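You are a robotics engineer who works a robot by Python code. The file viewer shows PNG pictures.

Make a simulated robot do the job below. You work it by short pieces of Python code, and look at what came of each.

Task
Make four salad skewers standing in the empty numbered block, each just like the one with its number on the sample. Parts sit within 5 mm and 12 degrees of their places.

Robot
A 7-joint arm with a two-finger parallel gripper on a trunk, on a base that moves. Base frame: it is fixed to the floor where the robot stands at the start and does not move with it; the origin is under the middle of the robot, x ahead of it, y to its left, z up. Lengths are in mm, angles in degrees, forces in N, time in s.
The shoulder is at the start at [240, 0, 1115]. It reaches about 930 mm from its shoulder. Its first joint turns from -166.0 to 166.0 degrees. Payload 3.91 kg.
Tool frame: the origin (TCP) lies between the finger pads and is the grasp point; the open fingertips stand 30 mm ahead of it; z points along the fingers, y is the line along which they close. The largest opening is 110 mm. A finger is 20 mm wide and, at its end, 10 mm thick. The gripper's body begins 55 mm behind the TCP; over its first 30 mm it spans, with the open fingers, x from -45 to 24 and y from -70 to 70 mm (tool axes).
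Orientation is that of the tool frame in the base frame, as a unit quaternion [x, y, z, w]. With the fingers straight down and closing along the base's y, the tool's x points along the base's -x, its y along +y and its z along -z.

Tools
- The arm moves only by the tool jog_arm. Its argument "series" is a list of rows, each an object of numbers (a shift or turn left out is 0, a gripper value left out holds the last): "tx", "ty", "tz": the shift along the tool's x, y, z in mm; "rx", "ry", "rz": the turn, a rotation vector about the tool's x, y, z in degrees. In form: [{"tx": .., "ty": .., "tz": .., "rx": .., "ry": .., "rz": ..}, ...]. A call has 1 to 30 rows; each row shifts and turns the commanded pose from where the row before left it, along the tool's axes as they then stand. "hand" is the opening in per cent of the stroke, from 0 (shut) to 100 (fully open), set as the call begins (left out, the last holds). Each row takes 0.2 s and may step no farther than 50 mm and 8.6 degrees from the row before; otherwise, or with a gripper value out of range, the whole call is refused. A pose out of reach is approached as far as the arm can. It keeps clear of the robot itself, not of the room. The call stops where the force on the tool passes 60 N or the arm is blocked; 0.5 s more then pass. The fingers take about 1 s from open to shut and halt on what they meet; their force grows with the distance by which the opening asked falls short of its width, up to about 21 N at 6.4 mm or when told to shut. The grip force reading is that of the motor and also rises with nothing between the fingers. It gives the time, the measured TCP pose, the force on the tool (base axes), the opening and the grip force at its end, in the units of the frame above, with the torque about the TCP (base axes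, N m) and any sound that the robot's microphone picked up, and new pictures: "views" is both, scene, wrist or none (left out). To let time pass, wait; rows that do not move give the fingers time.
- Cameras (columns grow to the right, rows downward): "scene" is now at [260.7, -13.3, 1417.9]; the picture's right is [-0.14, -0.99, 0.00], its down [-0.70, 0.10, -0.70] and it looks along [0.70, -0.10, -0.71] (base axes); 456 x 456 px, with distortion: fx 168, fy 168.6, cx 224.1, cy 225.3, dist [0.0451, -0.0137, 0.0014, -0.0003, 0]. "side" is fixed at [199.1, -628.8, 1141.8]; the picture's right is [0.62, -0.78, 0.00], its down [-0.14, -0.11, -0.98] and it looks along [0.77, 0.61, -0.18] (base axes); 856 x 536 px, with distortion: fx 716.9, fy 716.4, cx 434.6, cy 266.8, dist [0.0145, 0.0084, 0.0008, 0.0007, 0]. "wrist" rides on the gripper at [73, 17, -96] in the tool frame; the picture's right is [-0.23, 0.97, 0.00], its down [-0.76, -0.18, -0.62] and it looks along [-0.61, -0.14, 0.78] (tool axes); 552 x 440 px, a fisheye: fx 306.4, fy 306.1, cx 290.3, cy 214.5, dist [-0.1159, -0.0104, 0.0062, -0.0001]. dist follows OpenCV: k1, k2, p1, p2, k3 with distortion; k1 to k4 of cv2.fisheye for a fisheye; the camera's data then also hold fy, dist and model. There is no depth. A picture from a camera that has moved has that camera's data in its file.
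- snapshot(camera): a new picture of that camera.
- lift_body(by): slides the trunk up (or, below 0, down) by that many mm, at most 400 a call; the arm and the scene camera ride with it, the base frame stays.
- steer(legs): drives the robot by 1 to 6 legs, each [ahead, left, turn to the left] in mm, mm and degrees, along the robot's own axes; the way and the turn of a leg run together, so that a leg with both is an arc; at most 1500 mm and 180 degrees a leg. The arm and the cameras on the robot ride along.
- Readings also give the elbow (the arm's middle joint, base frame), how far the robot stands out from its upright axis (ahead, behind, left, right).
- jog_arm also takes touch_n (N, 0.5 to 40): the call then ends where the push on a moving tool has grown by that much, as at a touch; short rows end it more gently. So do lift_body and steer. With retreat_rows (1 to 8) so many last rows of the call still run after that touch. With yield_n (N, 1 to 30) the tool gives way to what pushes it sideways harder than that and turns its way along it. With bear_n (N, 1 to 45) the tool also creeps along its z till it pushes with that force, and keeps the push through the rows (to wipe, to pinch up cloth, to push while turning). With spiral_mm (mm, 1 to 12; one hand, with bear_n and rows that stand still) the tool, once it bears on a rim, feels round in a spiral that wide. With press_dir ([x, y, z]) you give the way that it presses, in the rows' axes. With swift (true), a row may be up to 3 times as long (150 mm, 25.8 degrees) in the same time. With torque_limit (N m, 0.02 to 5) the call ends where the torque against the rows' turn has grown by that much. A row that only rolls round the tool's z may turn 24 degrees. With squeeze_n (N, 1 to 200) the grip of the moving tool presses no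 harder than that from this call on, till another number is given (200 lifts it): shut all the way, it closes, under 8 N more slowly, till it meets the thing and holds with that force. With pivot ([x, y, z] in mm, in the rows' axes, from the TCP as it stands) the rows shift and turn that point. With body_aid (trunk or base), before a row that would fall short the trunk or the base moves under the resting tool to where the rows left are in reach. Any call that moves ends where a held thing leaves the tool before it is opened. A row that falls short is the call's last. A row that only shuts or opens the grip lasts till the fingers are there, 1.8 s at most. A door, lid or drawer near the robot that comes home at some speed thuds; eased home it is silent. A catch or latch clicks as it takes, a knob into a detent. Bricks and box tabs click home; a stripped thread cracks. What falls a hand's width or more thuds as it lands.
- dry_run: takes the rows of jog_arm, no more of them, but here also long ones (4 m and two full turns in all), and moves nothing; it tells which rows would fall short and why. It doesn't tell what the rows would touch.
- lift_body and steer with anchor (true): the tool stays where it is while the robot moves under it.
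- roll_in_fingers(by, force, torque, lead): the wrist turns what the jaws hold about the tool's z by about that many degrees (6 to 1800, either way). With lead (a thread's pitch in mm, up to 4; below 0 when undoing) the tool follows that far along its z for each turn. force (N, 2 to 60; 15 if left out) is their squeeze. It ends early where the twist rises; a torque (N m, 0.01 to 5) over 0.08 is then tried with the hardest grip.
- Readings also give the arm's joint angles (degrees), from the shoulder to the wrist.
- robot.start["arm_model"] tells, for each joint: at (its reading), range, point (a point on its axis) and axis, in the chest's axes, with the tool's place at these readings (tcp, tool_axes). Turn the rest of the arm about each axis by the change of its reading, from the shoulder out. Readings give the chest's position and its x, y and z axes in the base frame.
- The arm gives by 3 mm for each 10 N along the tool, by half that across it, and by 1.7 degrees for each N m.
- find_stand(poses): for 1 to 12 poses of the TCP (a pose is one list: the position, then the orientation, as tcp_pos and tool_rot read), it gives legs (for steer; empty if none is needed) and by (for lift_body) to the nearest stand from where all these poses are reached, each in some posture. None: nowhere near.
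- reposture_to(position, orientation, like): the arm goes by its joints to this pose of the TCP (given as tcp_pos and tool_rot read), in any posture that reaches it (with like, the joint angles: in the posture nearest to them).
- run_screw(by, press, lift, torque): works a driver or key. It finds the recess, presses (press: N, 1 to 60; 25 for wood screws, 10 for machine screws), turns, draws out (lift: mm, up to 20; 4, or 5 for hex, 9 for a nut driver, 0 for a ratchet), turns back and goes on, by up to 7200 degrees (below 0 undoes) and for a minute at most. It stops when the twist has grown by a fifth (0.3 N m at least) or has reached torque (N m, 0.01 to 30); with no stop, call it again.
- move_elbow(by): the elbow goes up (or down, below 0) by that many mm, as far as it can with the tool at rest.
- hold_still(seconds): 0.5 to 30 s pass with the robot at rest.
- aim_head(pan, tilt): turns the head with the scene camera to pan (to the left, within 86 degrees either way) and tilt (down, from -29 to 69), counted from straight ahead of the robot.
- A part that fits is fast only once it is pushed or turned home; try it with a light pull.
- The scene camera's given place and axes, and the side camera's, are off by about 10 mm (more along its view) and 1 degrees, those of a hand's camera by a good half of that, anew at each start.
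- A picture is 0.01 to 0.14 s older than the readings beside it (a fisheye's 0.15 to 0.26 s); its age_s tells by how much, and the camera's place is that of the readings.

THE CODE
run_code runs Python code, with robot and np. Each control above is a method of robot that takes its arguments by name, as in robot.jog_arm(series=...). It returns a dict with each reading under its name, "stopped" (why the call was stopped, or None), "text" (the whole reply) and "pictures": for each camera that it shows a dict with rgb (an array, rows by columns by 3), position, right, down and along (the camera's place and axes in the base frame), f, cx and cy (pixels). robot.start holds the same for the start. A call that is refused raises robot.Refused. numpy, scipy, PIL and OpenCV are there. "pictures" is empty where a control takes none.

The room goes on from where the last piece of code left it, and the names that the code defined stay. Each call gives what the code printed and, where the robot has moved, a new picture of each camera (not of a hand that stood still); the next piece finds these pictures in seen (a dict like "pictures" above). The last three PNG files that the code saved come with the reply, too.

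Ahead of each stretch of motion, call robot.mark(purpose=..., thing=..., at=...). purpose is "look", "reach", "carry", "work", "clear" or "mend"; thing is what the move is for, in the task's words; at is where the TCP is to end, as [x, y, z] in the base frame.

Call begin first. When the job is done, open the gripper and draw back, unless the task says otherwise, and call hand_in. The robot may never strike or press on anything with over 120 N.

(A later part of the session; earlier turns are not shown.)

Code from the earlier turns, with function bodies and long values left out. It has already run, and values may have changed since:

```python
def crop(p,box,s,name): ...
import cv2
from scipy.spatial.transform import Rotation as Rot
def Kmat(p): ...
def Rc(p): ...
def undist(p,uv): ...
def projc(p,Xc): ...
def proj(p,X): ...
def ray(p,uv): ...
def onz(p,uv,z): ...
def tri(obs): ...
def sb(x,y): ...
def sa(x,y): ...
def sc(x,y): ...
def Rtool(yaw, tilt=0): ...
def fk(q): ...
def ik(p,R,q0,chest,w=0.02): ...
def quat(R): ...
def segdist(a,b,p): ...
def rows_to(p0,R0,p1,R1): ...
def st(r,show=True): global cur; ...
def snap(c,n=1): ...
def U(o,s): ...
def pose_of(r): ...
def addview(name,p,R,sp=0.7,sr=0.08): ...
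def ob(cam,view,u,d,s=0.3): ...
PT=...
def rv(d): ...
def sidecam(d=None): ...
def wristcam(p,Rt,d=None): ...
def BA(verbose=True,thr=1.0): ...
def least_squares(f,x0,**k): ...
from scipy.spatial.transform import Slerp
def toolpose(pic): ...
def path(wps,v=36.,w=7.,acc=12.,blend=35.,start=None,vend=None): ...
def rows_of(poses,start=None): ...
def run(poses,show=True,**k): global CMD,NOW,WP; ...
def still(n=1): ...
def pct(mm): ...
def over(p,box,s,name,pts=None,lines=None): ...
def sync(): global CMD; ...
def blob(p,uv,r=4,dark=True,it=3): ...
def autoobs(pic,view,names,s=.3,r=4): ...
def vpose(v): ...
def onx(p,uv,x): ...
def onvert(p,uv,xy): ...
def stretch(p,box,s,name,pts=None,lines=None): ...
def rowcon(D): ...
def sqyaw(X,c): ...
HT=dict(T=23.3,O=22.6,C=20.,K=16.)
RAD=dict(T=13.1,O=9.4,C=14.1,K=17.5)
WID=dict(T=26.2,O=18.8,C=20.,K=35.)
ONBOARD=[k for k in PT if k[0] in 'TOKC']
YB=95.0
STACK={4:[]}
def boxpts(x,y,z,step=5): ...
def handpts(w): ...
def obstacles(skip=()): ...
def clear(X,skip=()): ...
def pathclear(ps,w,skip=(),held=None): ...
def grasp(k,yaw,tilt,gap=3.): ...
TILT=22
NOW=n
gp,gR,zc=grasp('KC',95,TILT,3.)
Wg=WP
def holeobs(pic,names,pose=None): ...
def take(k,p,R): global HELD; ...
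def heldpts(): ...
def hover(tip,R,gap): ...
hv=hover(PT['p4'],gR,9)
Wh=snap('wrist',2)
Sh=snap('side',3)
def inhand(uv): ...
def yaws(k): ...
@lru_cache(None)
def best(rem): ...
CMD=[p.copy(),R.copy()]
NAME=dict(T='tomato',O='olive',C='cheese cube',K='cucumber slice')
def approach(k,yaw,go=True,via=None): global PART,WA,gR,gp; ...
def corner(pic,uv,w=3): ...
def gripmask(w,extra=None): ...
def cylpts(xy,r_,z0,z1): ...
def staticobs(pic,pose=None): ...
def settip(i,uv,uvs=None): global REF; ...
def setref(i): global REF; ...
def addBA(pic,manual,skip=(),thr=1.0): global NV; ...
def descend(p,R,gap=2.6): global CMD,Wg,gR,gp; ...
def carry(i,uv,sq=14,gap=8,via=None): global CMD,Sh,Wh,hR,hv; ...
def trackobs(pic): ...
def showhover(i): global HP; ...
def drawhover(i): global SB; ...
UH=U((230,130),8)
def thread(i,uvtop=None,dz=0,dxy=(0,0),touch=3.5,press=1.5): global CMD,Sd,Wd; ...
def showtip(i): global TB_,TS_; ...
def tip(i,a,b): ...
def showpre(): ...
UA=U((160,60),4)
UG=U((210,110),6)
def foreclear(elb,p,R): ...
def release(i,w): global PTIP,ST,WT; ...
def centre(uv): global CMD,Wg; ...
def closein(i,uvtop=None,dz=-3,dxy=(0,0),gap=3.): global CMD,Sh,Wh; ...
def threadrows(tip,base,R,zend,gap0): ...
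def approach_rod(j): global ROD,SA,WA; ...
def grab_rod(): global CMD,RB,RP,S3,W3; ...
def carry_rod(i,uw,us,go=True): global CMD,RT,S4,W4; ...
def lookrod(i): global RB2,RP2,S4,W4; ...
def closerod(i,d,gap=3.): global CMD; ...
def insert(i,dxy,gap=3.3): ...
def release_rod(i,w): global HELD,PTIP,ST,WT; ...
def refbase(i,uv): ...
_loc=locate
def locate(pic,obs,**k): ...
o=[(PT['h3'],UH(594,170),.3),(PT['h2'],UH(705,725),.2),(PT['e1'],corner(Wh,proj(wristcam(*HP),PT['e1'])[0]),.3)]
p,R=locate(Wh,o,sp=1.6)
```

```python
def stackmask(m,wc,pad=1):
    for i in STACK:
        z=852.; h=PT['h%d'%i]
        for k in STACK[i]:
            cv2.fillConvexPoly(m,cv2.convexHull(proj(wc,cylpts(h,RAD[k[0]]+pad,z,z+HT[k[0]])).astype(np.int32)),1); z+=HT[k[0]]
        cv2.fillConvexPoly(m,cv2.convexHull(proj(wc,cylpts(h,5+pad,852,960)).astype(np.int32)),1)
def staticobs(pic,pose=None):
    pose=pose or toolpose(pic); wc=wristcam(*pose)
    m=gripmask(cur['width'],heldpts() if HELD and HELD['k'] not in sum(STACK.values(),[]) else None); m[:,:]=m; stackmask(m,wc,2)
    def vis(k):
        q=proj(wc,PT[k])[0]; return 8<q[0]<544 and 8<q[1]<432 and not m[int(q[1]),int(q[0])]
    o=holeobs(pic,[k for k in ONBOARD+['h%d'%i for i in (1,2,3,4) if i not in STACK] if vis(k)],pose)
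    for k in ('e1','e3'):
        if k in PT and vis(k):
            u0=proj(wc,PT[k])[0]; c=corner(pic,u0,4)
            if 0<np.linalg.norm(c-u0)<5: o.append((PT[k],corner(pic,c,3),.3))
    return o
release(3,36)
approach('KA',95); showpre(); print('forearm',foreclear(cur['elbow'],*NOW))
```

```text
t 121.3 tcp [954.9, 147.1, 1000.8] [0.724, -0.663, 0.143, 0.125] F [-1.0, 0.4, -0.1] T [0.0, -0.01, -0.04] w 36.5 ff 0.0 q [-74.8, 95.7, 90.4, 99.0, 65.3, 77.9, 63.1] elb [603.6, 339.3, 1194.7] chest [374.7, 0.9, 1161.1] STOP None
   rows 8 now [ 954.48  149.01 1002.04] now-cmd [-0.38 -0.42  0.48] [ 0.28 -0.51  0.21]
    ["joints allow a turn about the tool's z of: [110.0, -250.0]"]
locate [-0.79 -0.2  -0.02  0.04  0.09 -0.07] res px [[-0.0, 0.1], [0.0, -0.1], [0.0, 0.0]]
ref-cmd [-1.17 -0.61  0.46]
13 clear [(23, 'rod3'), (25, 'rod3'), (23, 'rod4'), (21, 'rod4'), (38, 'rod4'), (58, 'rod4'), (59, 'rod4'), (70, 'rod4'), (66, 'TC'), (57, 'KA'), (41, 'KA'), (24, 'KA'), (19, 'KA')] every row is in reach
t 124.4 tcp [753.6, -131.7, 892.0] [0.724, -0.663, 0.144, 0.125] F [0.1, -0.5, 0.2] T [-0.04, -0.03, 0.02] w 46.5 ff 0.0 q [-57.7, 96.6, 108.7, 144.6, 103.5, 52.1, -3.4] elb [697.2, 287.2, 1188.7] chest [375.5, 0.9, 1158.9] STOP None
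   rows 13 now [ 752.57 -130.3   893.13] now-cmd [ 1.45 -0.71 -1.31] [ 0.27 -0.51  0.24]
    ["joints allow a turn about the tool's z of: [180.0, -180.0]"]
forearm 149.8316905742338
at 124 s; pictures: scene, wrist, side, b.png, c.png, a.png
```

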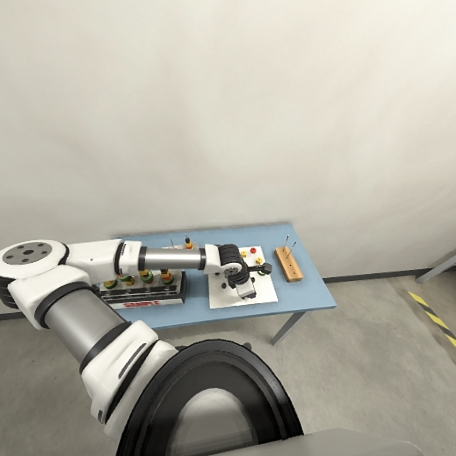

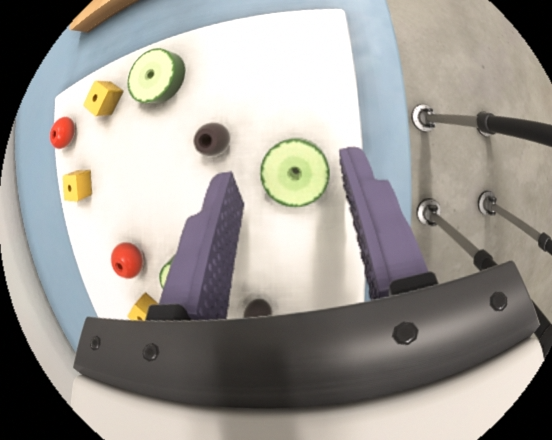

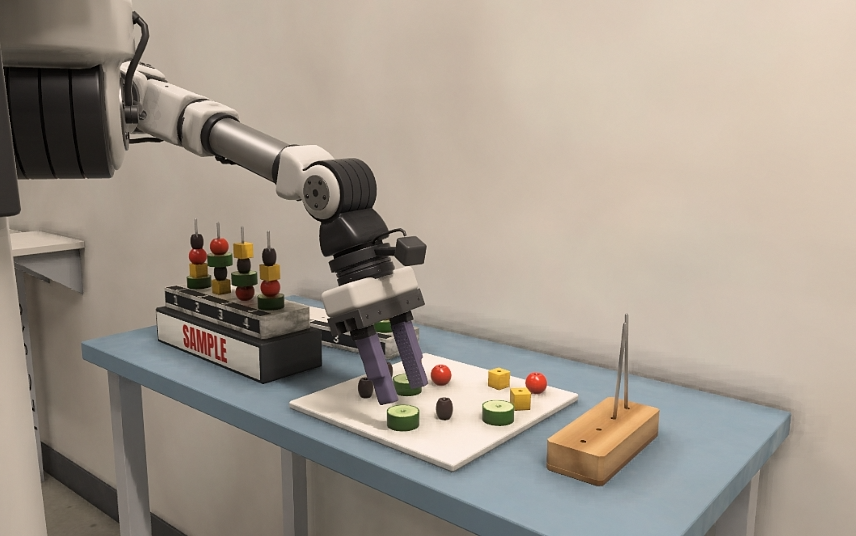

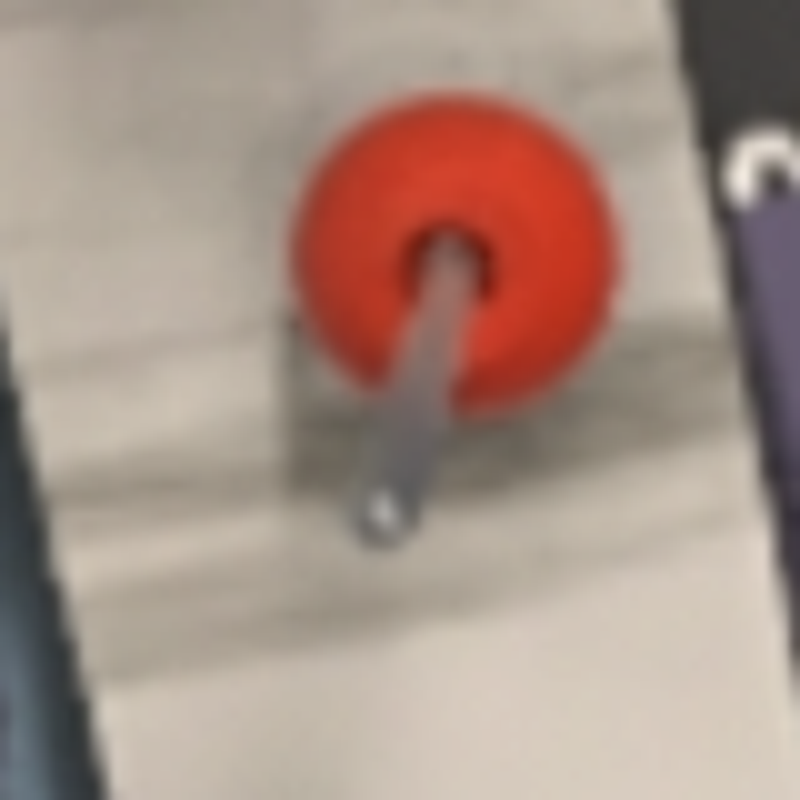

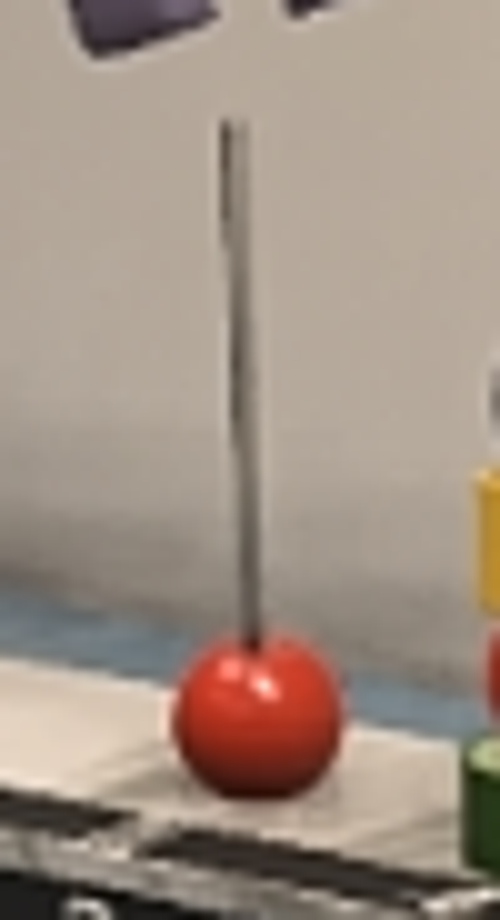

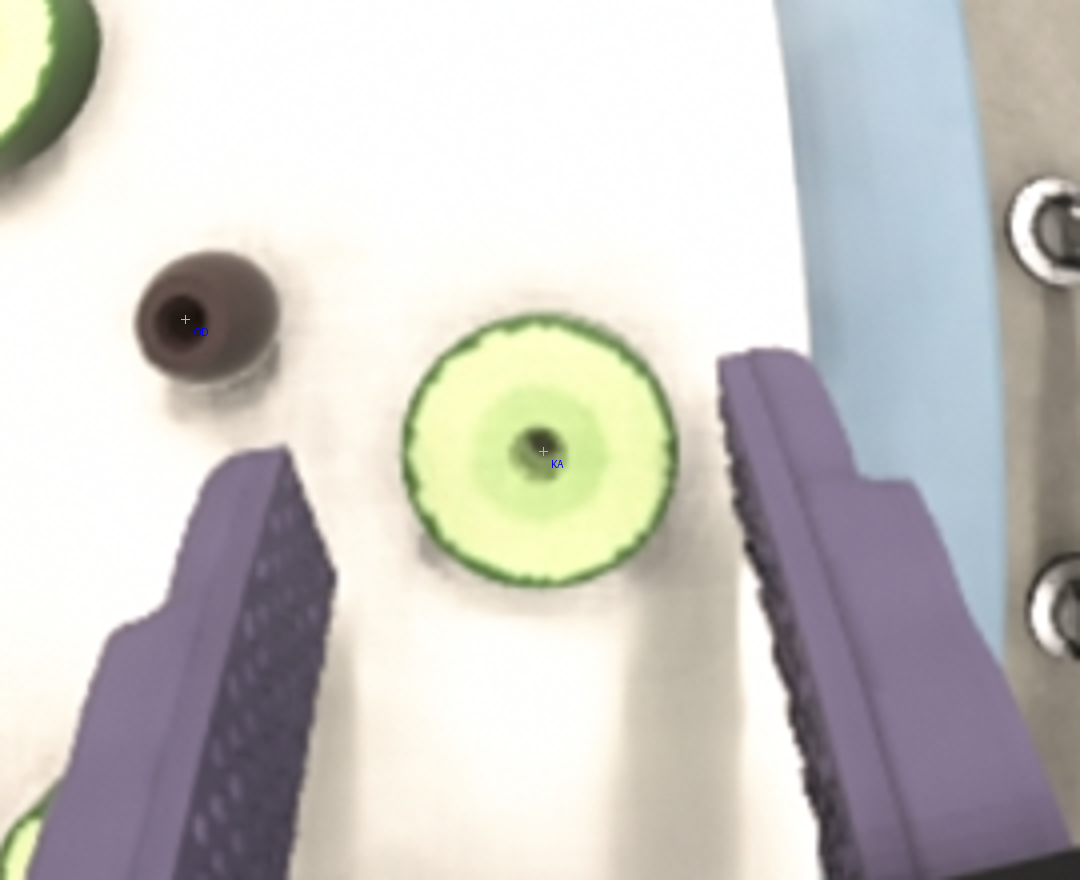

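```python
tip(3,(385,516),(235,120))
def pre_locate(manual):
    o=[x for x in staticobs(WA) if not any(x[0] is PT[k] for k in manual)]+[(PT[k],np.array(v),.25) for k,v in manual.items()]
    p,R=locate(WA,o,sp=1.4); print('off',p-CMD[0]); return p,R
p,R=pre_locate(dict(KA=UA(539,454),OD=UA(181,322)))
descend(p,R,2.8)
```

```text
tip [955.12 143.2  957.5 ] lean [ -1.03   3.33 106.  ] side res px [-0.32 -0.42]
locate [-0.74 -0.22  0.01  0.02 -0.12  0.03] res px [[-0.6, 0.5], [0.1, -0.1], [-0.4, -0.2], [-0.0, 0.1], [-0.5, -0.1], [-0.1, 0.0], [0.2, -0.1]]
off [ 0.7  -0.93 -1.3 ]
clear (np.float64(5.3), 'KA')
t 125.6 tcp [752.4, -132.3, 862.5] [0.725, -0.661, 0.141, 0.131] F [-0.4, -0.9, 0.2] T [-0.01, 0.04, 0.03] w 46.5 ff 0.0 q [-57.1, 93.6, 113.8, 142.9, 108.4, 50.8, -3.4] elb [697.8, 285.8, 1164.0] chest [375.5, 1.0, 1158.9] STOP None
   rows 5 now [ 752.   -129.81  862.93] now-cmd [ 0.87 -0.14 -1.31] [-0.17  0.08  0.18]
    ["joints allow a turn about the tool's z of: [200.0, -200.0]"]
at 126 s; pictures: scene, wrist, side, a.png
```

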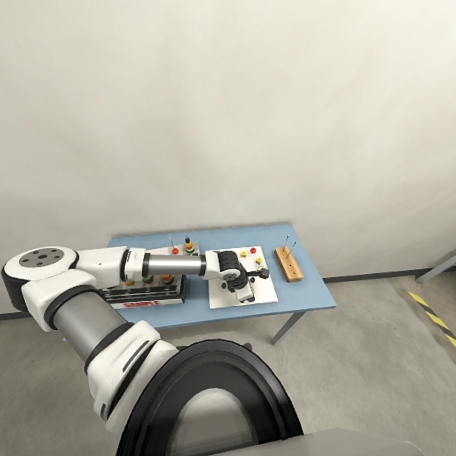

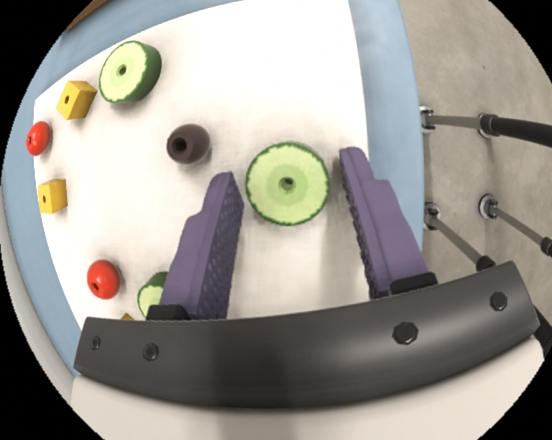

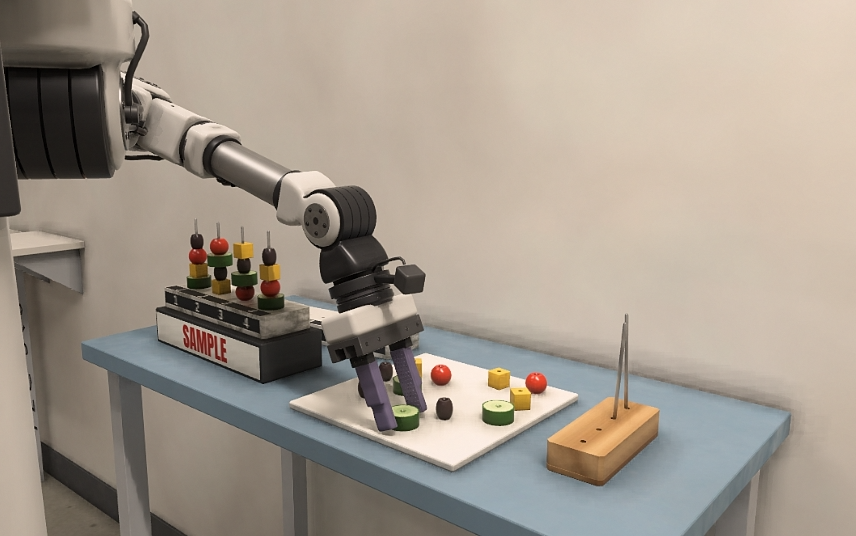

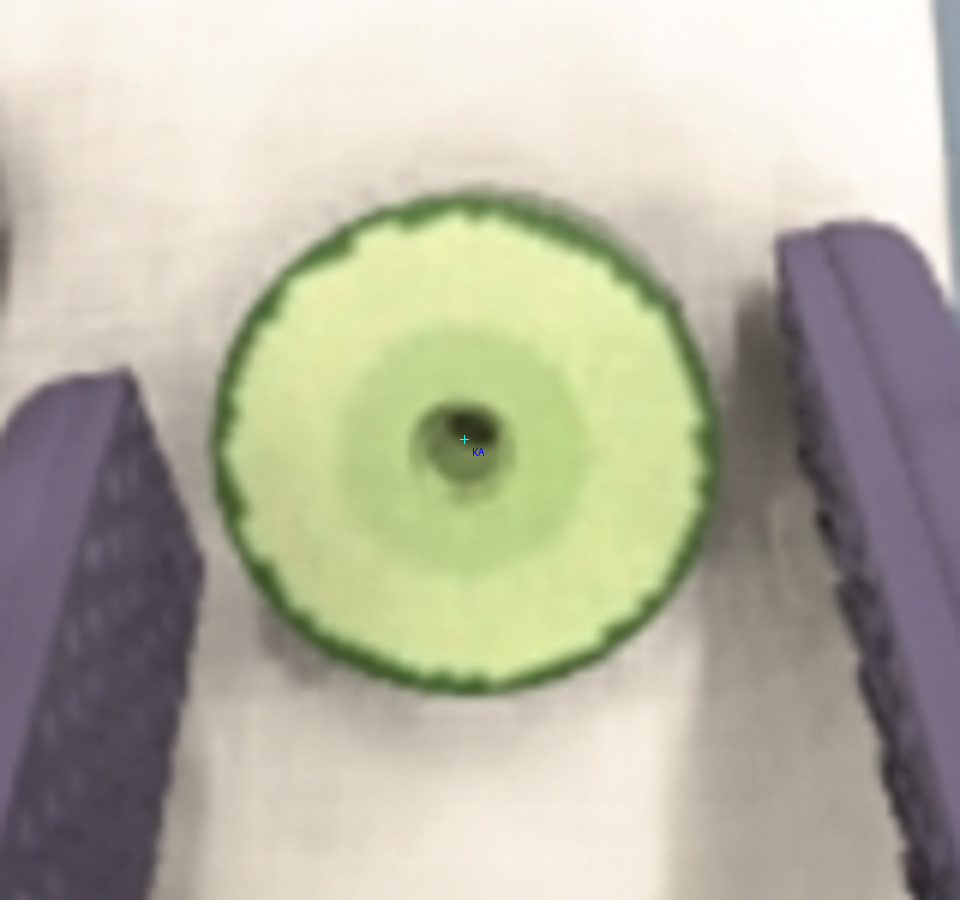

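```python
def carry(i,uv,sq=14,gap=9,via=None,bias=(0,-1.8,0)):
    global CMD,hv,hR,Wh,Sh
    k,yaw=PART
    o=[x for x in staticobs(Wg) if x[0] is not PT[k]]+[(PT[k],np.array(uv),.3)]
    p,R=locate(Wg,o,sp=1.6); print('grasp off',p-gp)
    take(k,p,R); CMD=[p.copy(),R.copy()]
    hR=Rtool(YB,TILT); hv=hover(PT['p%d'%i]+[0,0,.5],hR,gap)+bias
    if via is None:
        via=[(np.array([PT['h4'][0]-14,42,hv[2]+14]),hR)]
        if p[0]<860 and p[1]>-120: via=[(np.array([850,p[1]*.6-5,970.]),Slerp([0,1],Rot.from_matrix([R,hR]))(.6).as_matrix())]+via
    ps=still(1)+path([(p+[0,0,50],gR)]+via+[(hv+[0,0,13],hR),(hv,hR)],v=42,w=8,blend=[25]+[40]*len(via)+[9])
    cl=pathclear(ps,WID[k[0]],('board',),heldpts()); dr=robot.dry_run(series=rows_of(ps))['text']
    print(len(ps),'clear',[(int(a),b) for a,b in cl],dr)
    if not(min(cl)[0]>3 and dr=='every row is in reach'): ONBOARD.append(k); raise Exception('not moved')
    robot.mark(purpose='carry',thing=NAME[k[0]],at=list(hv))
    run(ps+[ps[-1]],hand=0,squeeze_n=sq)
    Wh=snap('wrist',2);Sh=snap('side',3); showhover(i)
carry(3,UG(462,450))
```

```text
locate [-1.02 -0.46  0.98  0.05  0.05  0.08] res px [[-0.5, 0.4], [0.1, -0.1], [-0.2, -0.3], [0.1, 0.1], [-0.5, 0.1], [-0.4, 0.3], [0.1, -0.1]]
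grasp off [-0.15 -0.59 -0.34]
top in tool [ 2.55 -0.2  20.49] axis [ 0.38  0.   -0.93]
15 clear [(12, 'OD'), (12, 'OD'), (19, 'OD'), (25, 'OD'), (41, 'OD'), (56, 'OA'), (68, 'OA'), (63, 'rod4'), (62, 'rod4'), (45, 'rod4'), (22, 'rod4'), (22, 'rod4'), (22, 'rod3'), (16, 'rod3'), (9, 'rod3')] every row is in reach
t 129.8 tcp [956.5, 150.2, 998.0] [0.723, -0.664, 0.141, 0.131] F [0.2, -0.2, -0.5] T [-0.01, -0.01, -0.01] w 34.8 ff 12.6 q [-74.2, 96.5, 91.5, 97.3, 63.7, 77.8, 64.8] elb [605.5, 333.2, 1200.1] chest [375.6, 0.9, 1158.9] STOP None
   rows 16 now [956.6  152.43 999.05] now-cmd [ 2.37  1.06 -1.99] [-0.11  0.12 -0.14]
    ["joints allow a turn about the tool's z of: [110.0, -250.0]"]
locate [-0.44  1.35  3.92 -0.45  0.02 -0.  ] res px [[-0.4, -0.4], [0.8, 3.1], [-0.2, -0.5]]
tracked 34 of 42 med 0.33 tip-bot by holes [ -1.82  -0.28 -11.52] by tracking [ -2.53   1.23 -11.4 ] rot [-0.21  0.32 -0.18]
at 130 s; pictures: scene, wrist, side, a.png, b.png
```

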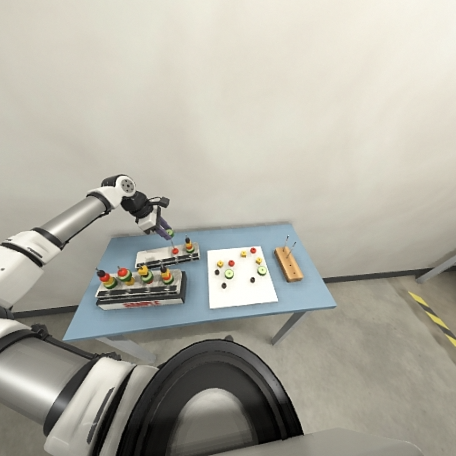

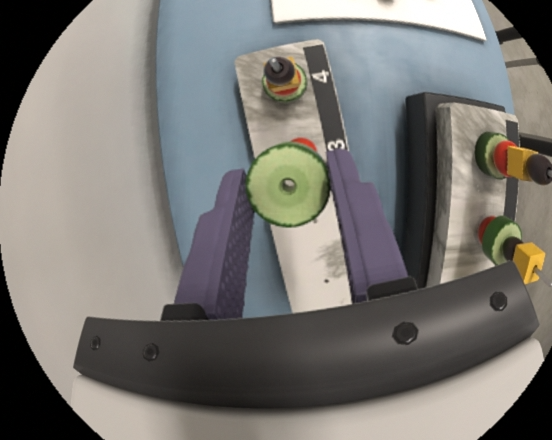

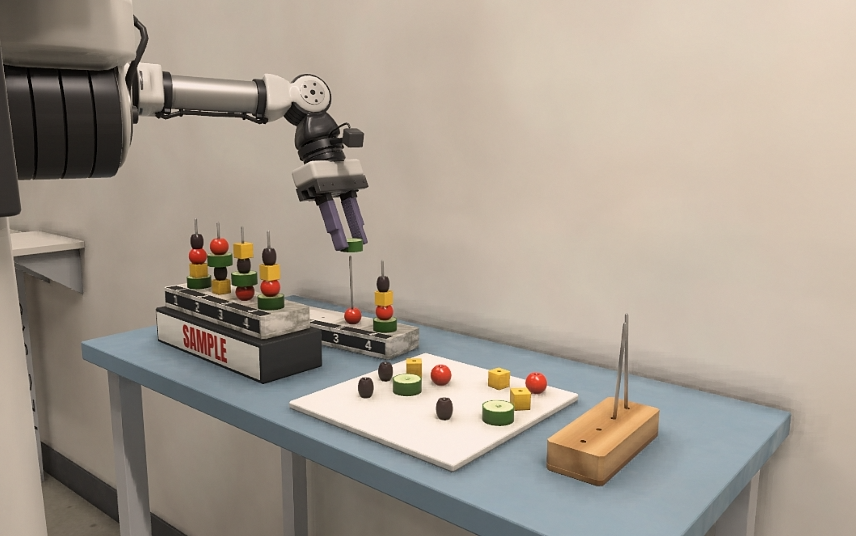

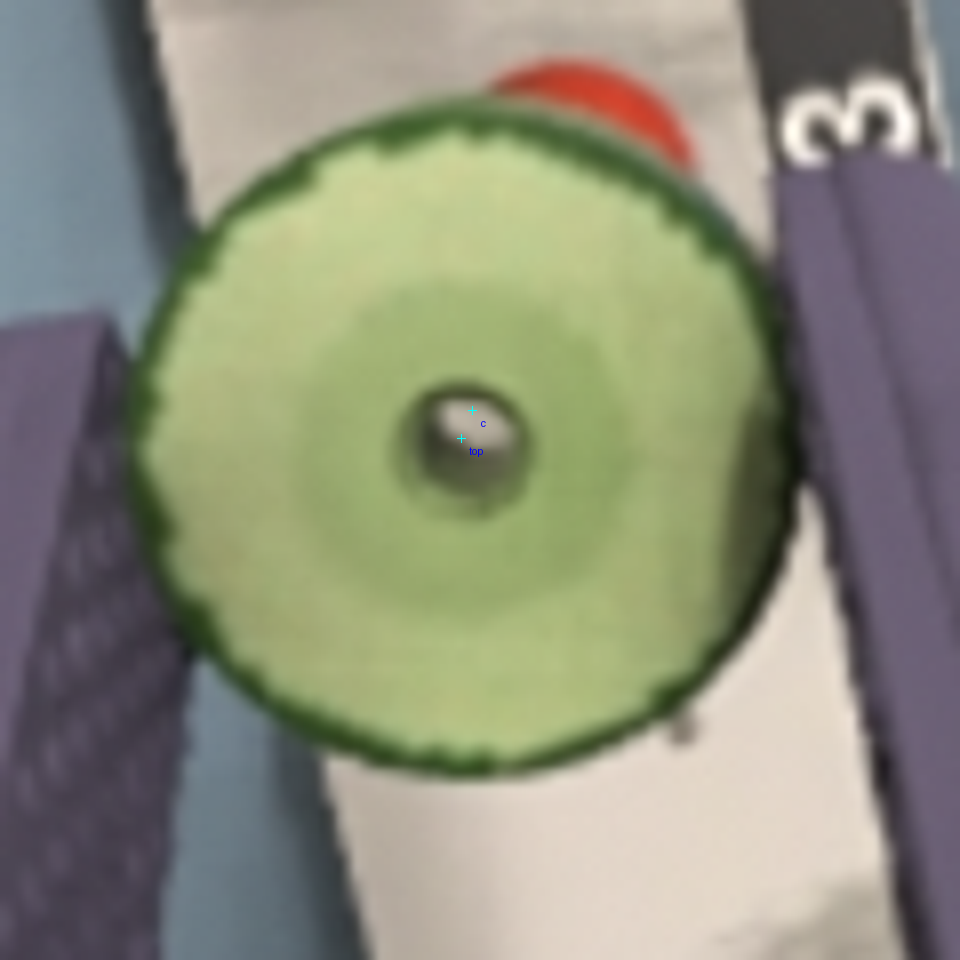

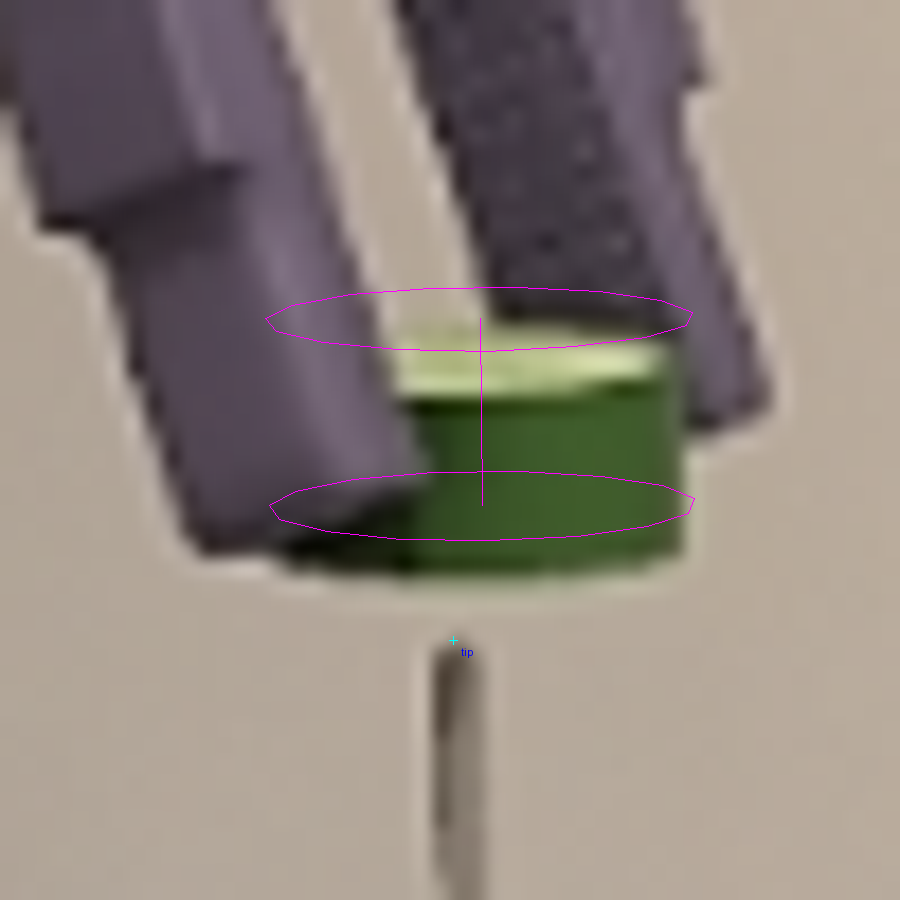

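```python
thread(3,(463,451),dz=-3.2,dxy=(-.4,.4))
```

```text
top in tool [ 1.92 -0.02 20.23] was [ 2.55  0.02 20.49]
tip-bot [-2.11  0.15 -7.7 ]
17 (np.float64(40.2), 'on4')
t 134.7 tcp [955.5, 147.2, 907.7] [0.723, -0.665, 0.142, 0.125] F [0.0, -1.5, 2.1] T [-0.02, 0.03, -0.03] w 34.8 ff 12.2 q [-73.8, 90.1, 98.9, 97.9, 71.3, 70.8, 65.9] elb [607.4, 337.4, 1153.7] chest [375.5, 1.0, 1158.9] STOP None
   rows 17 now [955.4  149.37 907.53] now-cmd [ 0.57 -1.11  0.19] [ 0.25 -0.52 -0.12]
    ["joints allow a turn about the tool's z of: [110.0, -270.0]"]
bottom z by reading 873.4555192166639 stack top 874.8
at 135 s; pictures: scene, wrist, side, a.png, b.png
```

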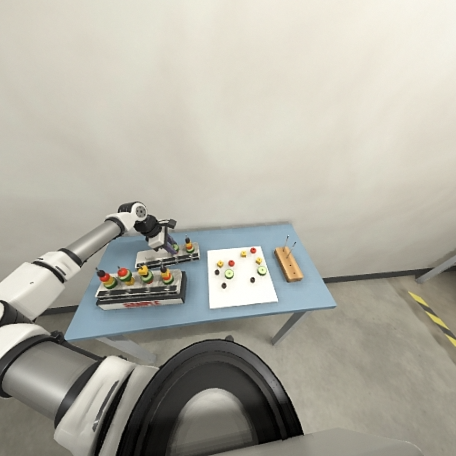

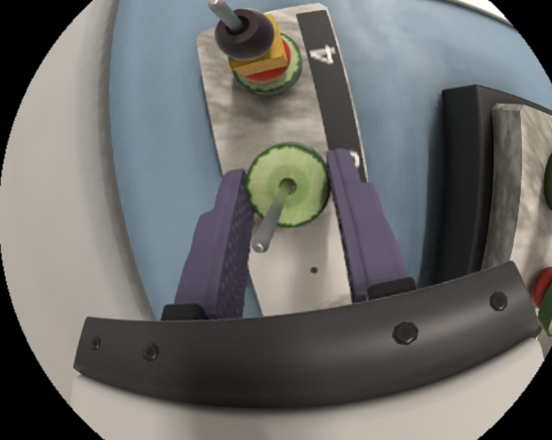

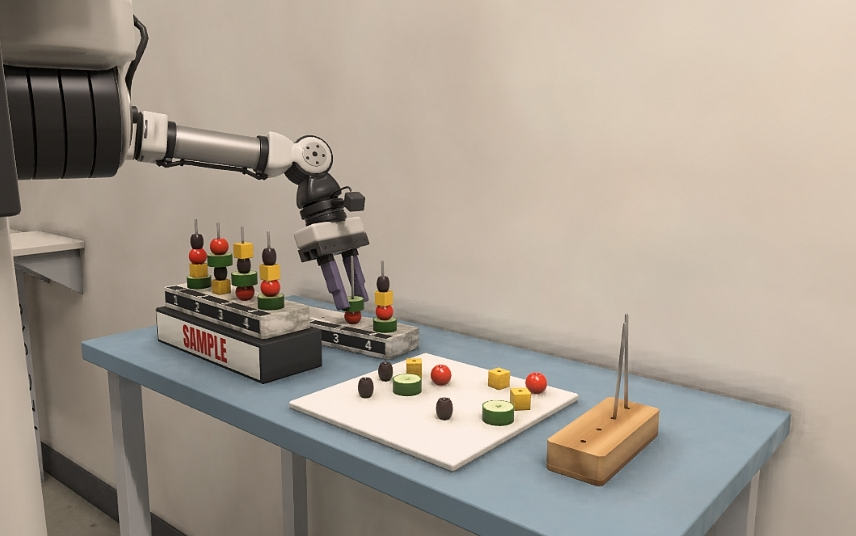

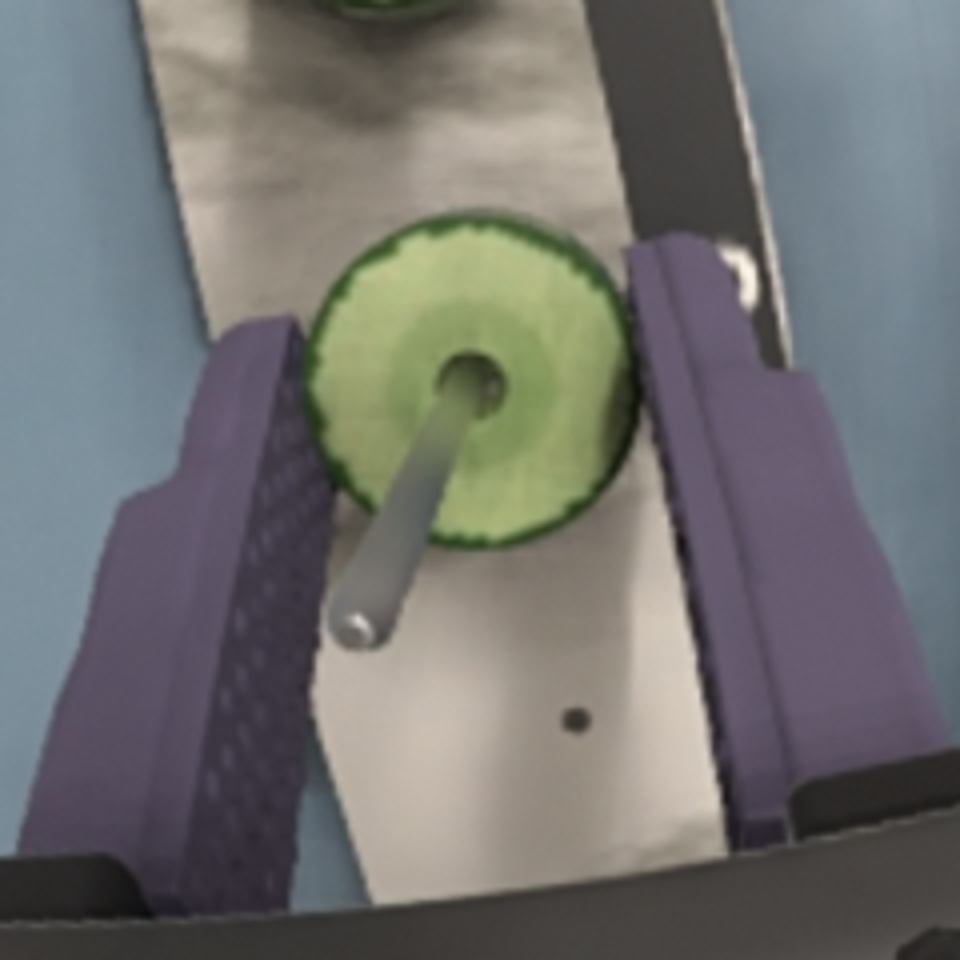

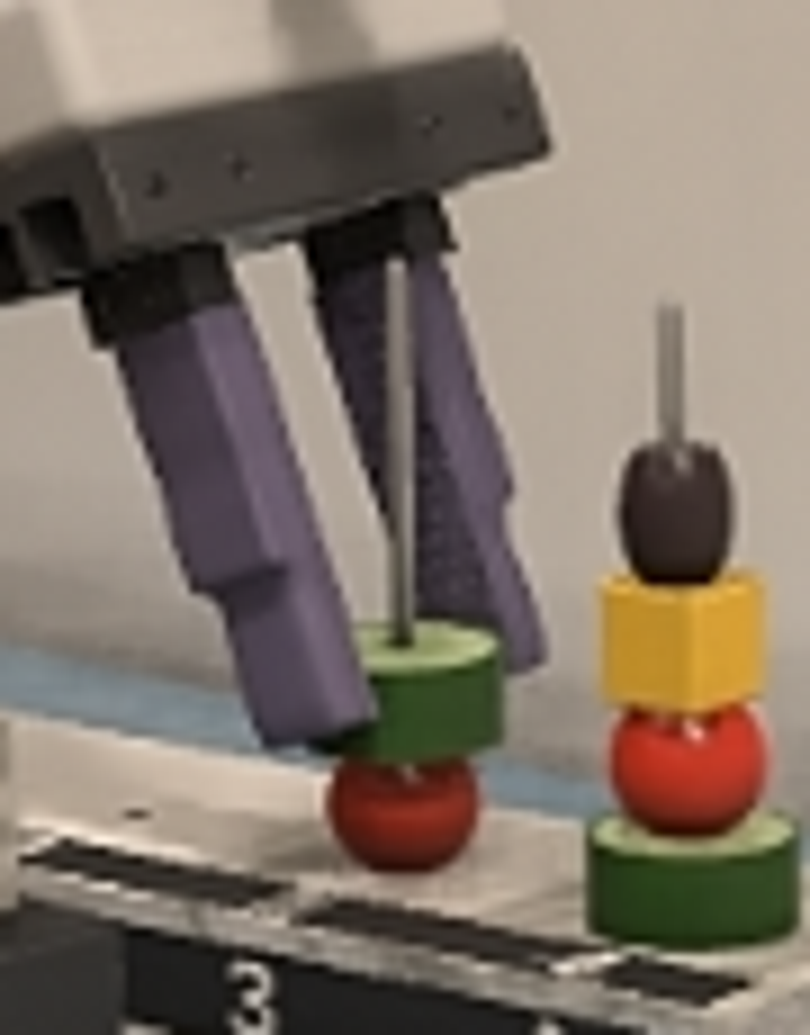

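```python
release(3,45)
approach('OD',95); showpre(); print('forearm',foreclear(cur['elbow'],*NOW))
```

```text
t 137.0 tcp [954.7, 147.5, 1002.0] [0.723, -0.665, 0.142, 0.125] F [0.1, 1.0, 0.2] T [0.04, 0.02, -0.03] w 44.9 ff 0.0 q [-74.7, 96.7, 90.9, 98.5, 64.3, 77.5, 64.0] elb [604.7, 335.2, 1202.0] chest [375.5, 0.9, 1158.9] STOP None
   rows 7 now [ 955.2   150.26 1002.27] now-cmd [ 0.38 -0.22  0.71] [ 0.35 -0.47 -0.13]
    ["joints allow a turn about the tool's z of: [110.0, -250.0]"]
locate [-0.37  0.21 -0.9  -0.03  0.03 -0.07] res px [[-0.1, -0.1], [0.1, 0.0], [-0.0, 0.0]]
ref-cmd [ 0.   -0.01 -0.2 ]
13 clear [(16, 'rod3'), (23, 'rod3'), (19, 'rod4'), (16, 'rod4'), (37, 'rod4'), (60, 'rod4'), (62, 'rod4'), (70, 'rod4'), (61, 'TC'), (54, 'OD'), (35, 'OD'), (18, 'OD'), (13, 'OD')] every row is in reach
t 140.0 tcp [796.4, -157.2, 890.8] [0.723, -0.665, 0.142, 0.125] F [0.7, 0.5, -0.2] T [0.0, 0.0, -0.01] w 29.3 ff 0.0 q [-50.5, 97.6, 108.0, 136.4, 98.8, 50.3, -1.1] elb [727.4, 255.6, 1197.5] chest [375.5, 0.9, 1158.8] STOP None
   rows 13 now [ 795.44 -155.84  890.71] now-cmd [ 1.04 -1.04 -3.37] [ 0.3  -0.34 -0.14]
    ["joints allow a turn about the tool's z of: [170.0, -180.0]"]
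forearm 146.1291426487771
at 140 s; pictures: scene, wrist, side, b.png, c.png, a.png
```

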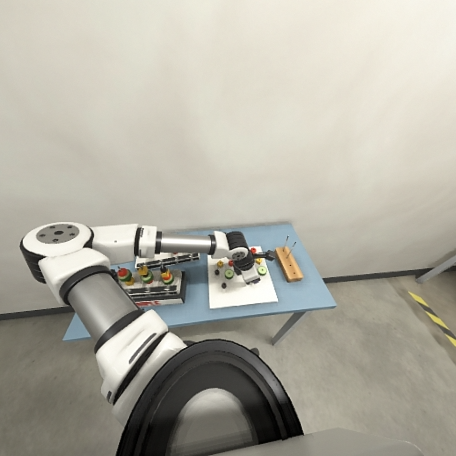

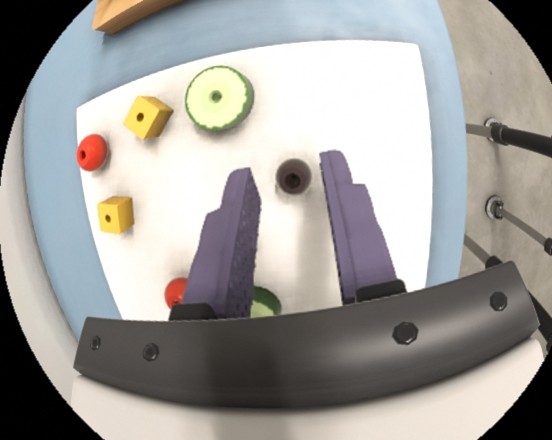

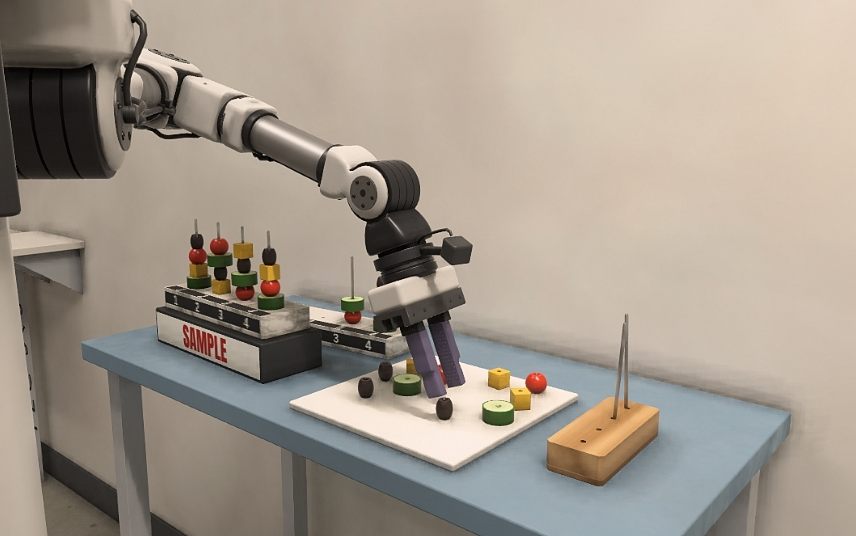

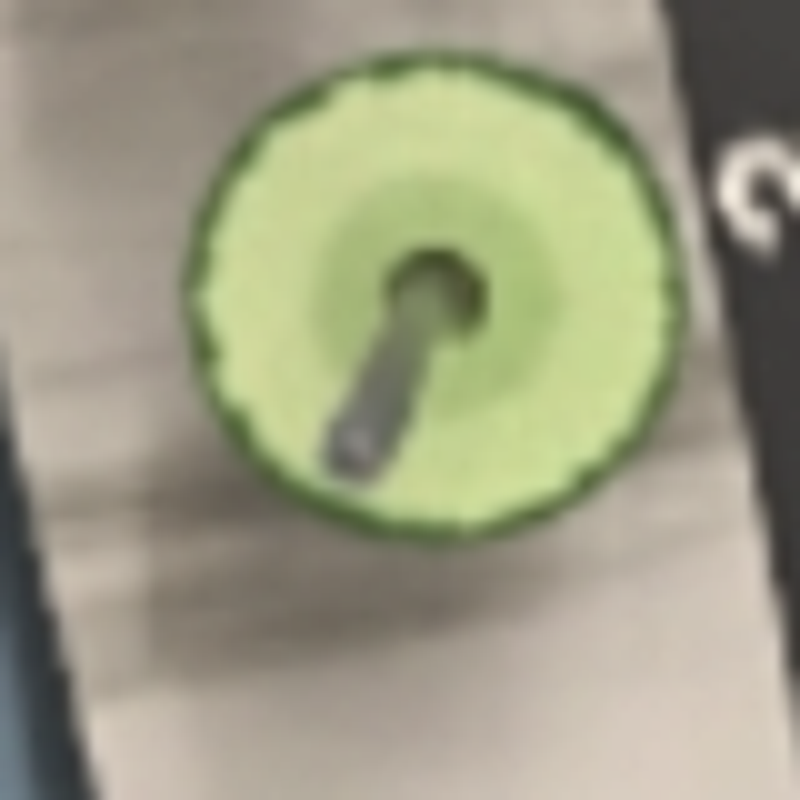

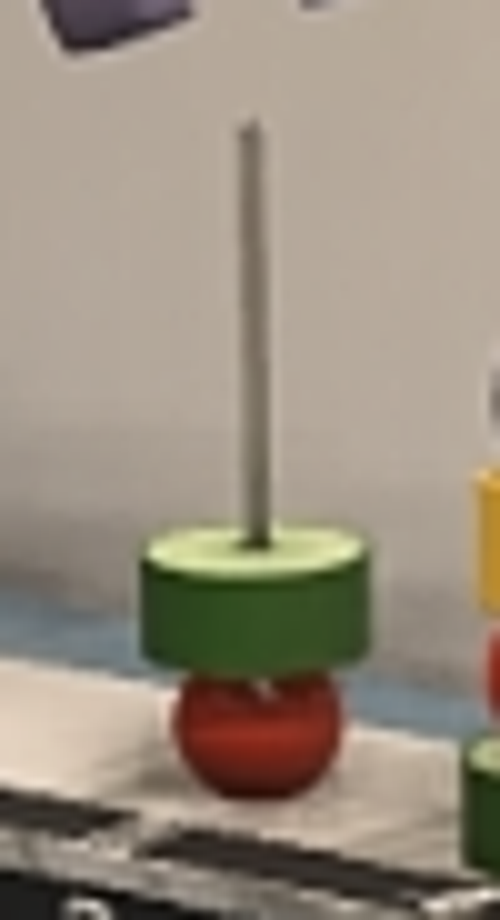

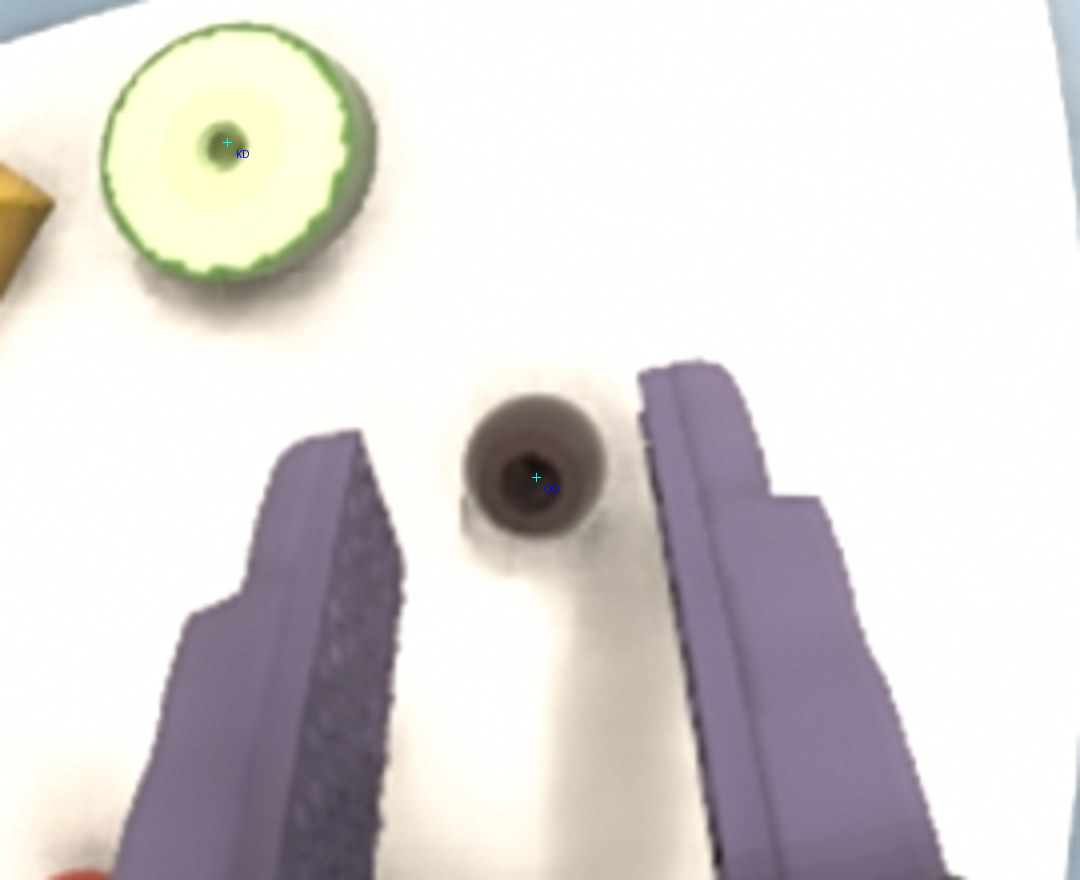

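```python
tip(3,(355,452),(251,121))
p,R=pre_locate(dict(OD=UA(530,482),KD=UA(223,146)))
descend(p,R,3.2)
```

```text
tip [956.09 139.86 957.5 ] lean [ -0.06  -0.01 106.  ] side res px [ 0.09 -0.35]
locate [-0.91 -0.46 -0.04 -0.03 -0.07  0.12] res px [[0.0, 0.0], [-0.6, -0.3], [-0.0, 0.1], [0.0, -0.1], [0.0, 0.0]]
off [ 0.13 -1.5  -3.4 ]
clear (np.float64(5.2), 'OD')
t 141.4 tcp [795.8, -156.2, 864.9] [0.722, -0.664, 0.142, 0.131] F [-0.4, -0.9, 0.9] T [-0.02, 0.0, -0.02] w 29.3 ff 0.0 q [-50.2, 95.2, 111.7, 135.0, 102.2, 48.9, -0.8] elb [731.6, 255.1, 1176.7] chest [375.5, 1.0, 1158.8] STOP None
   rows 5 now [ 794.31 -154.21  866.67] now-cmd [-0.08  0.51  2.4 ] [-0.07  0.13 -0.17]
    ["joints allow a turn about the tool's z of: [180.0, -180.0]"]
at 141 s; pictures: scene, wrist, side, a.png
```

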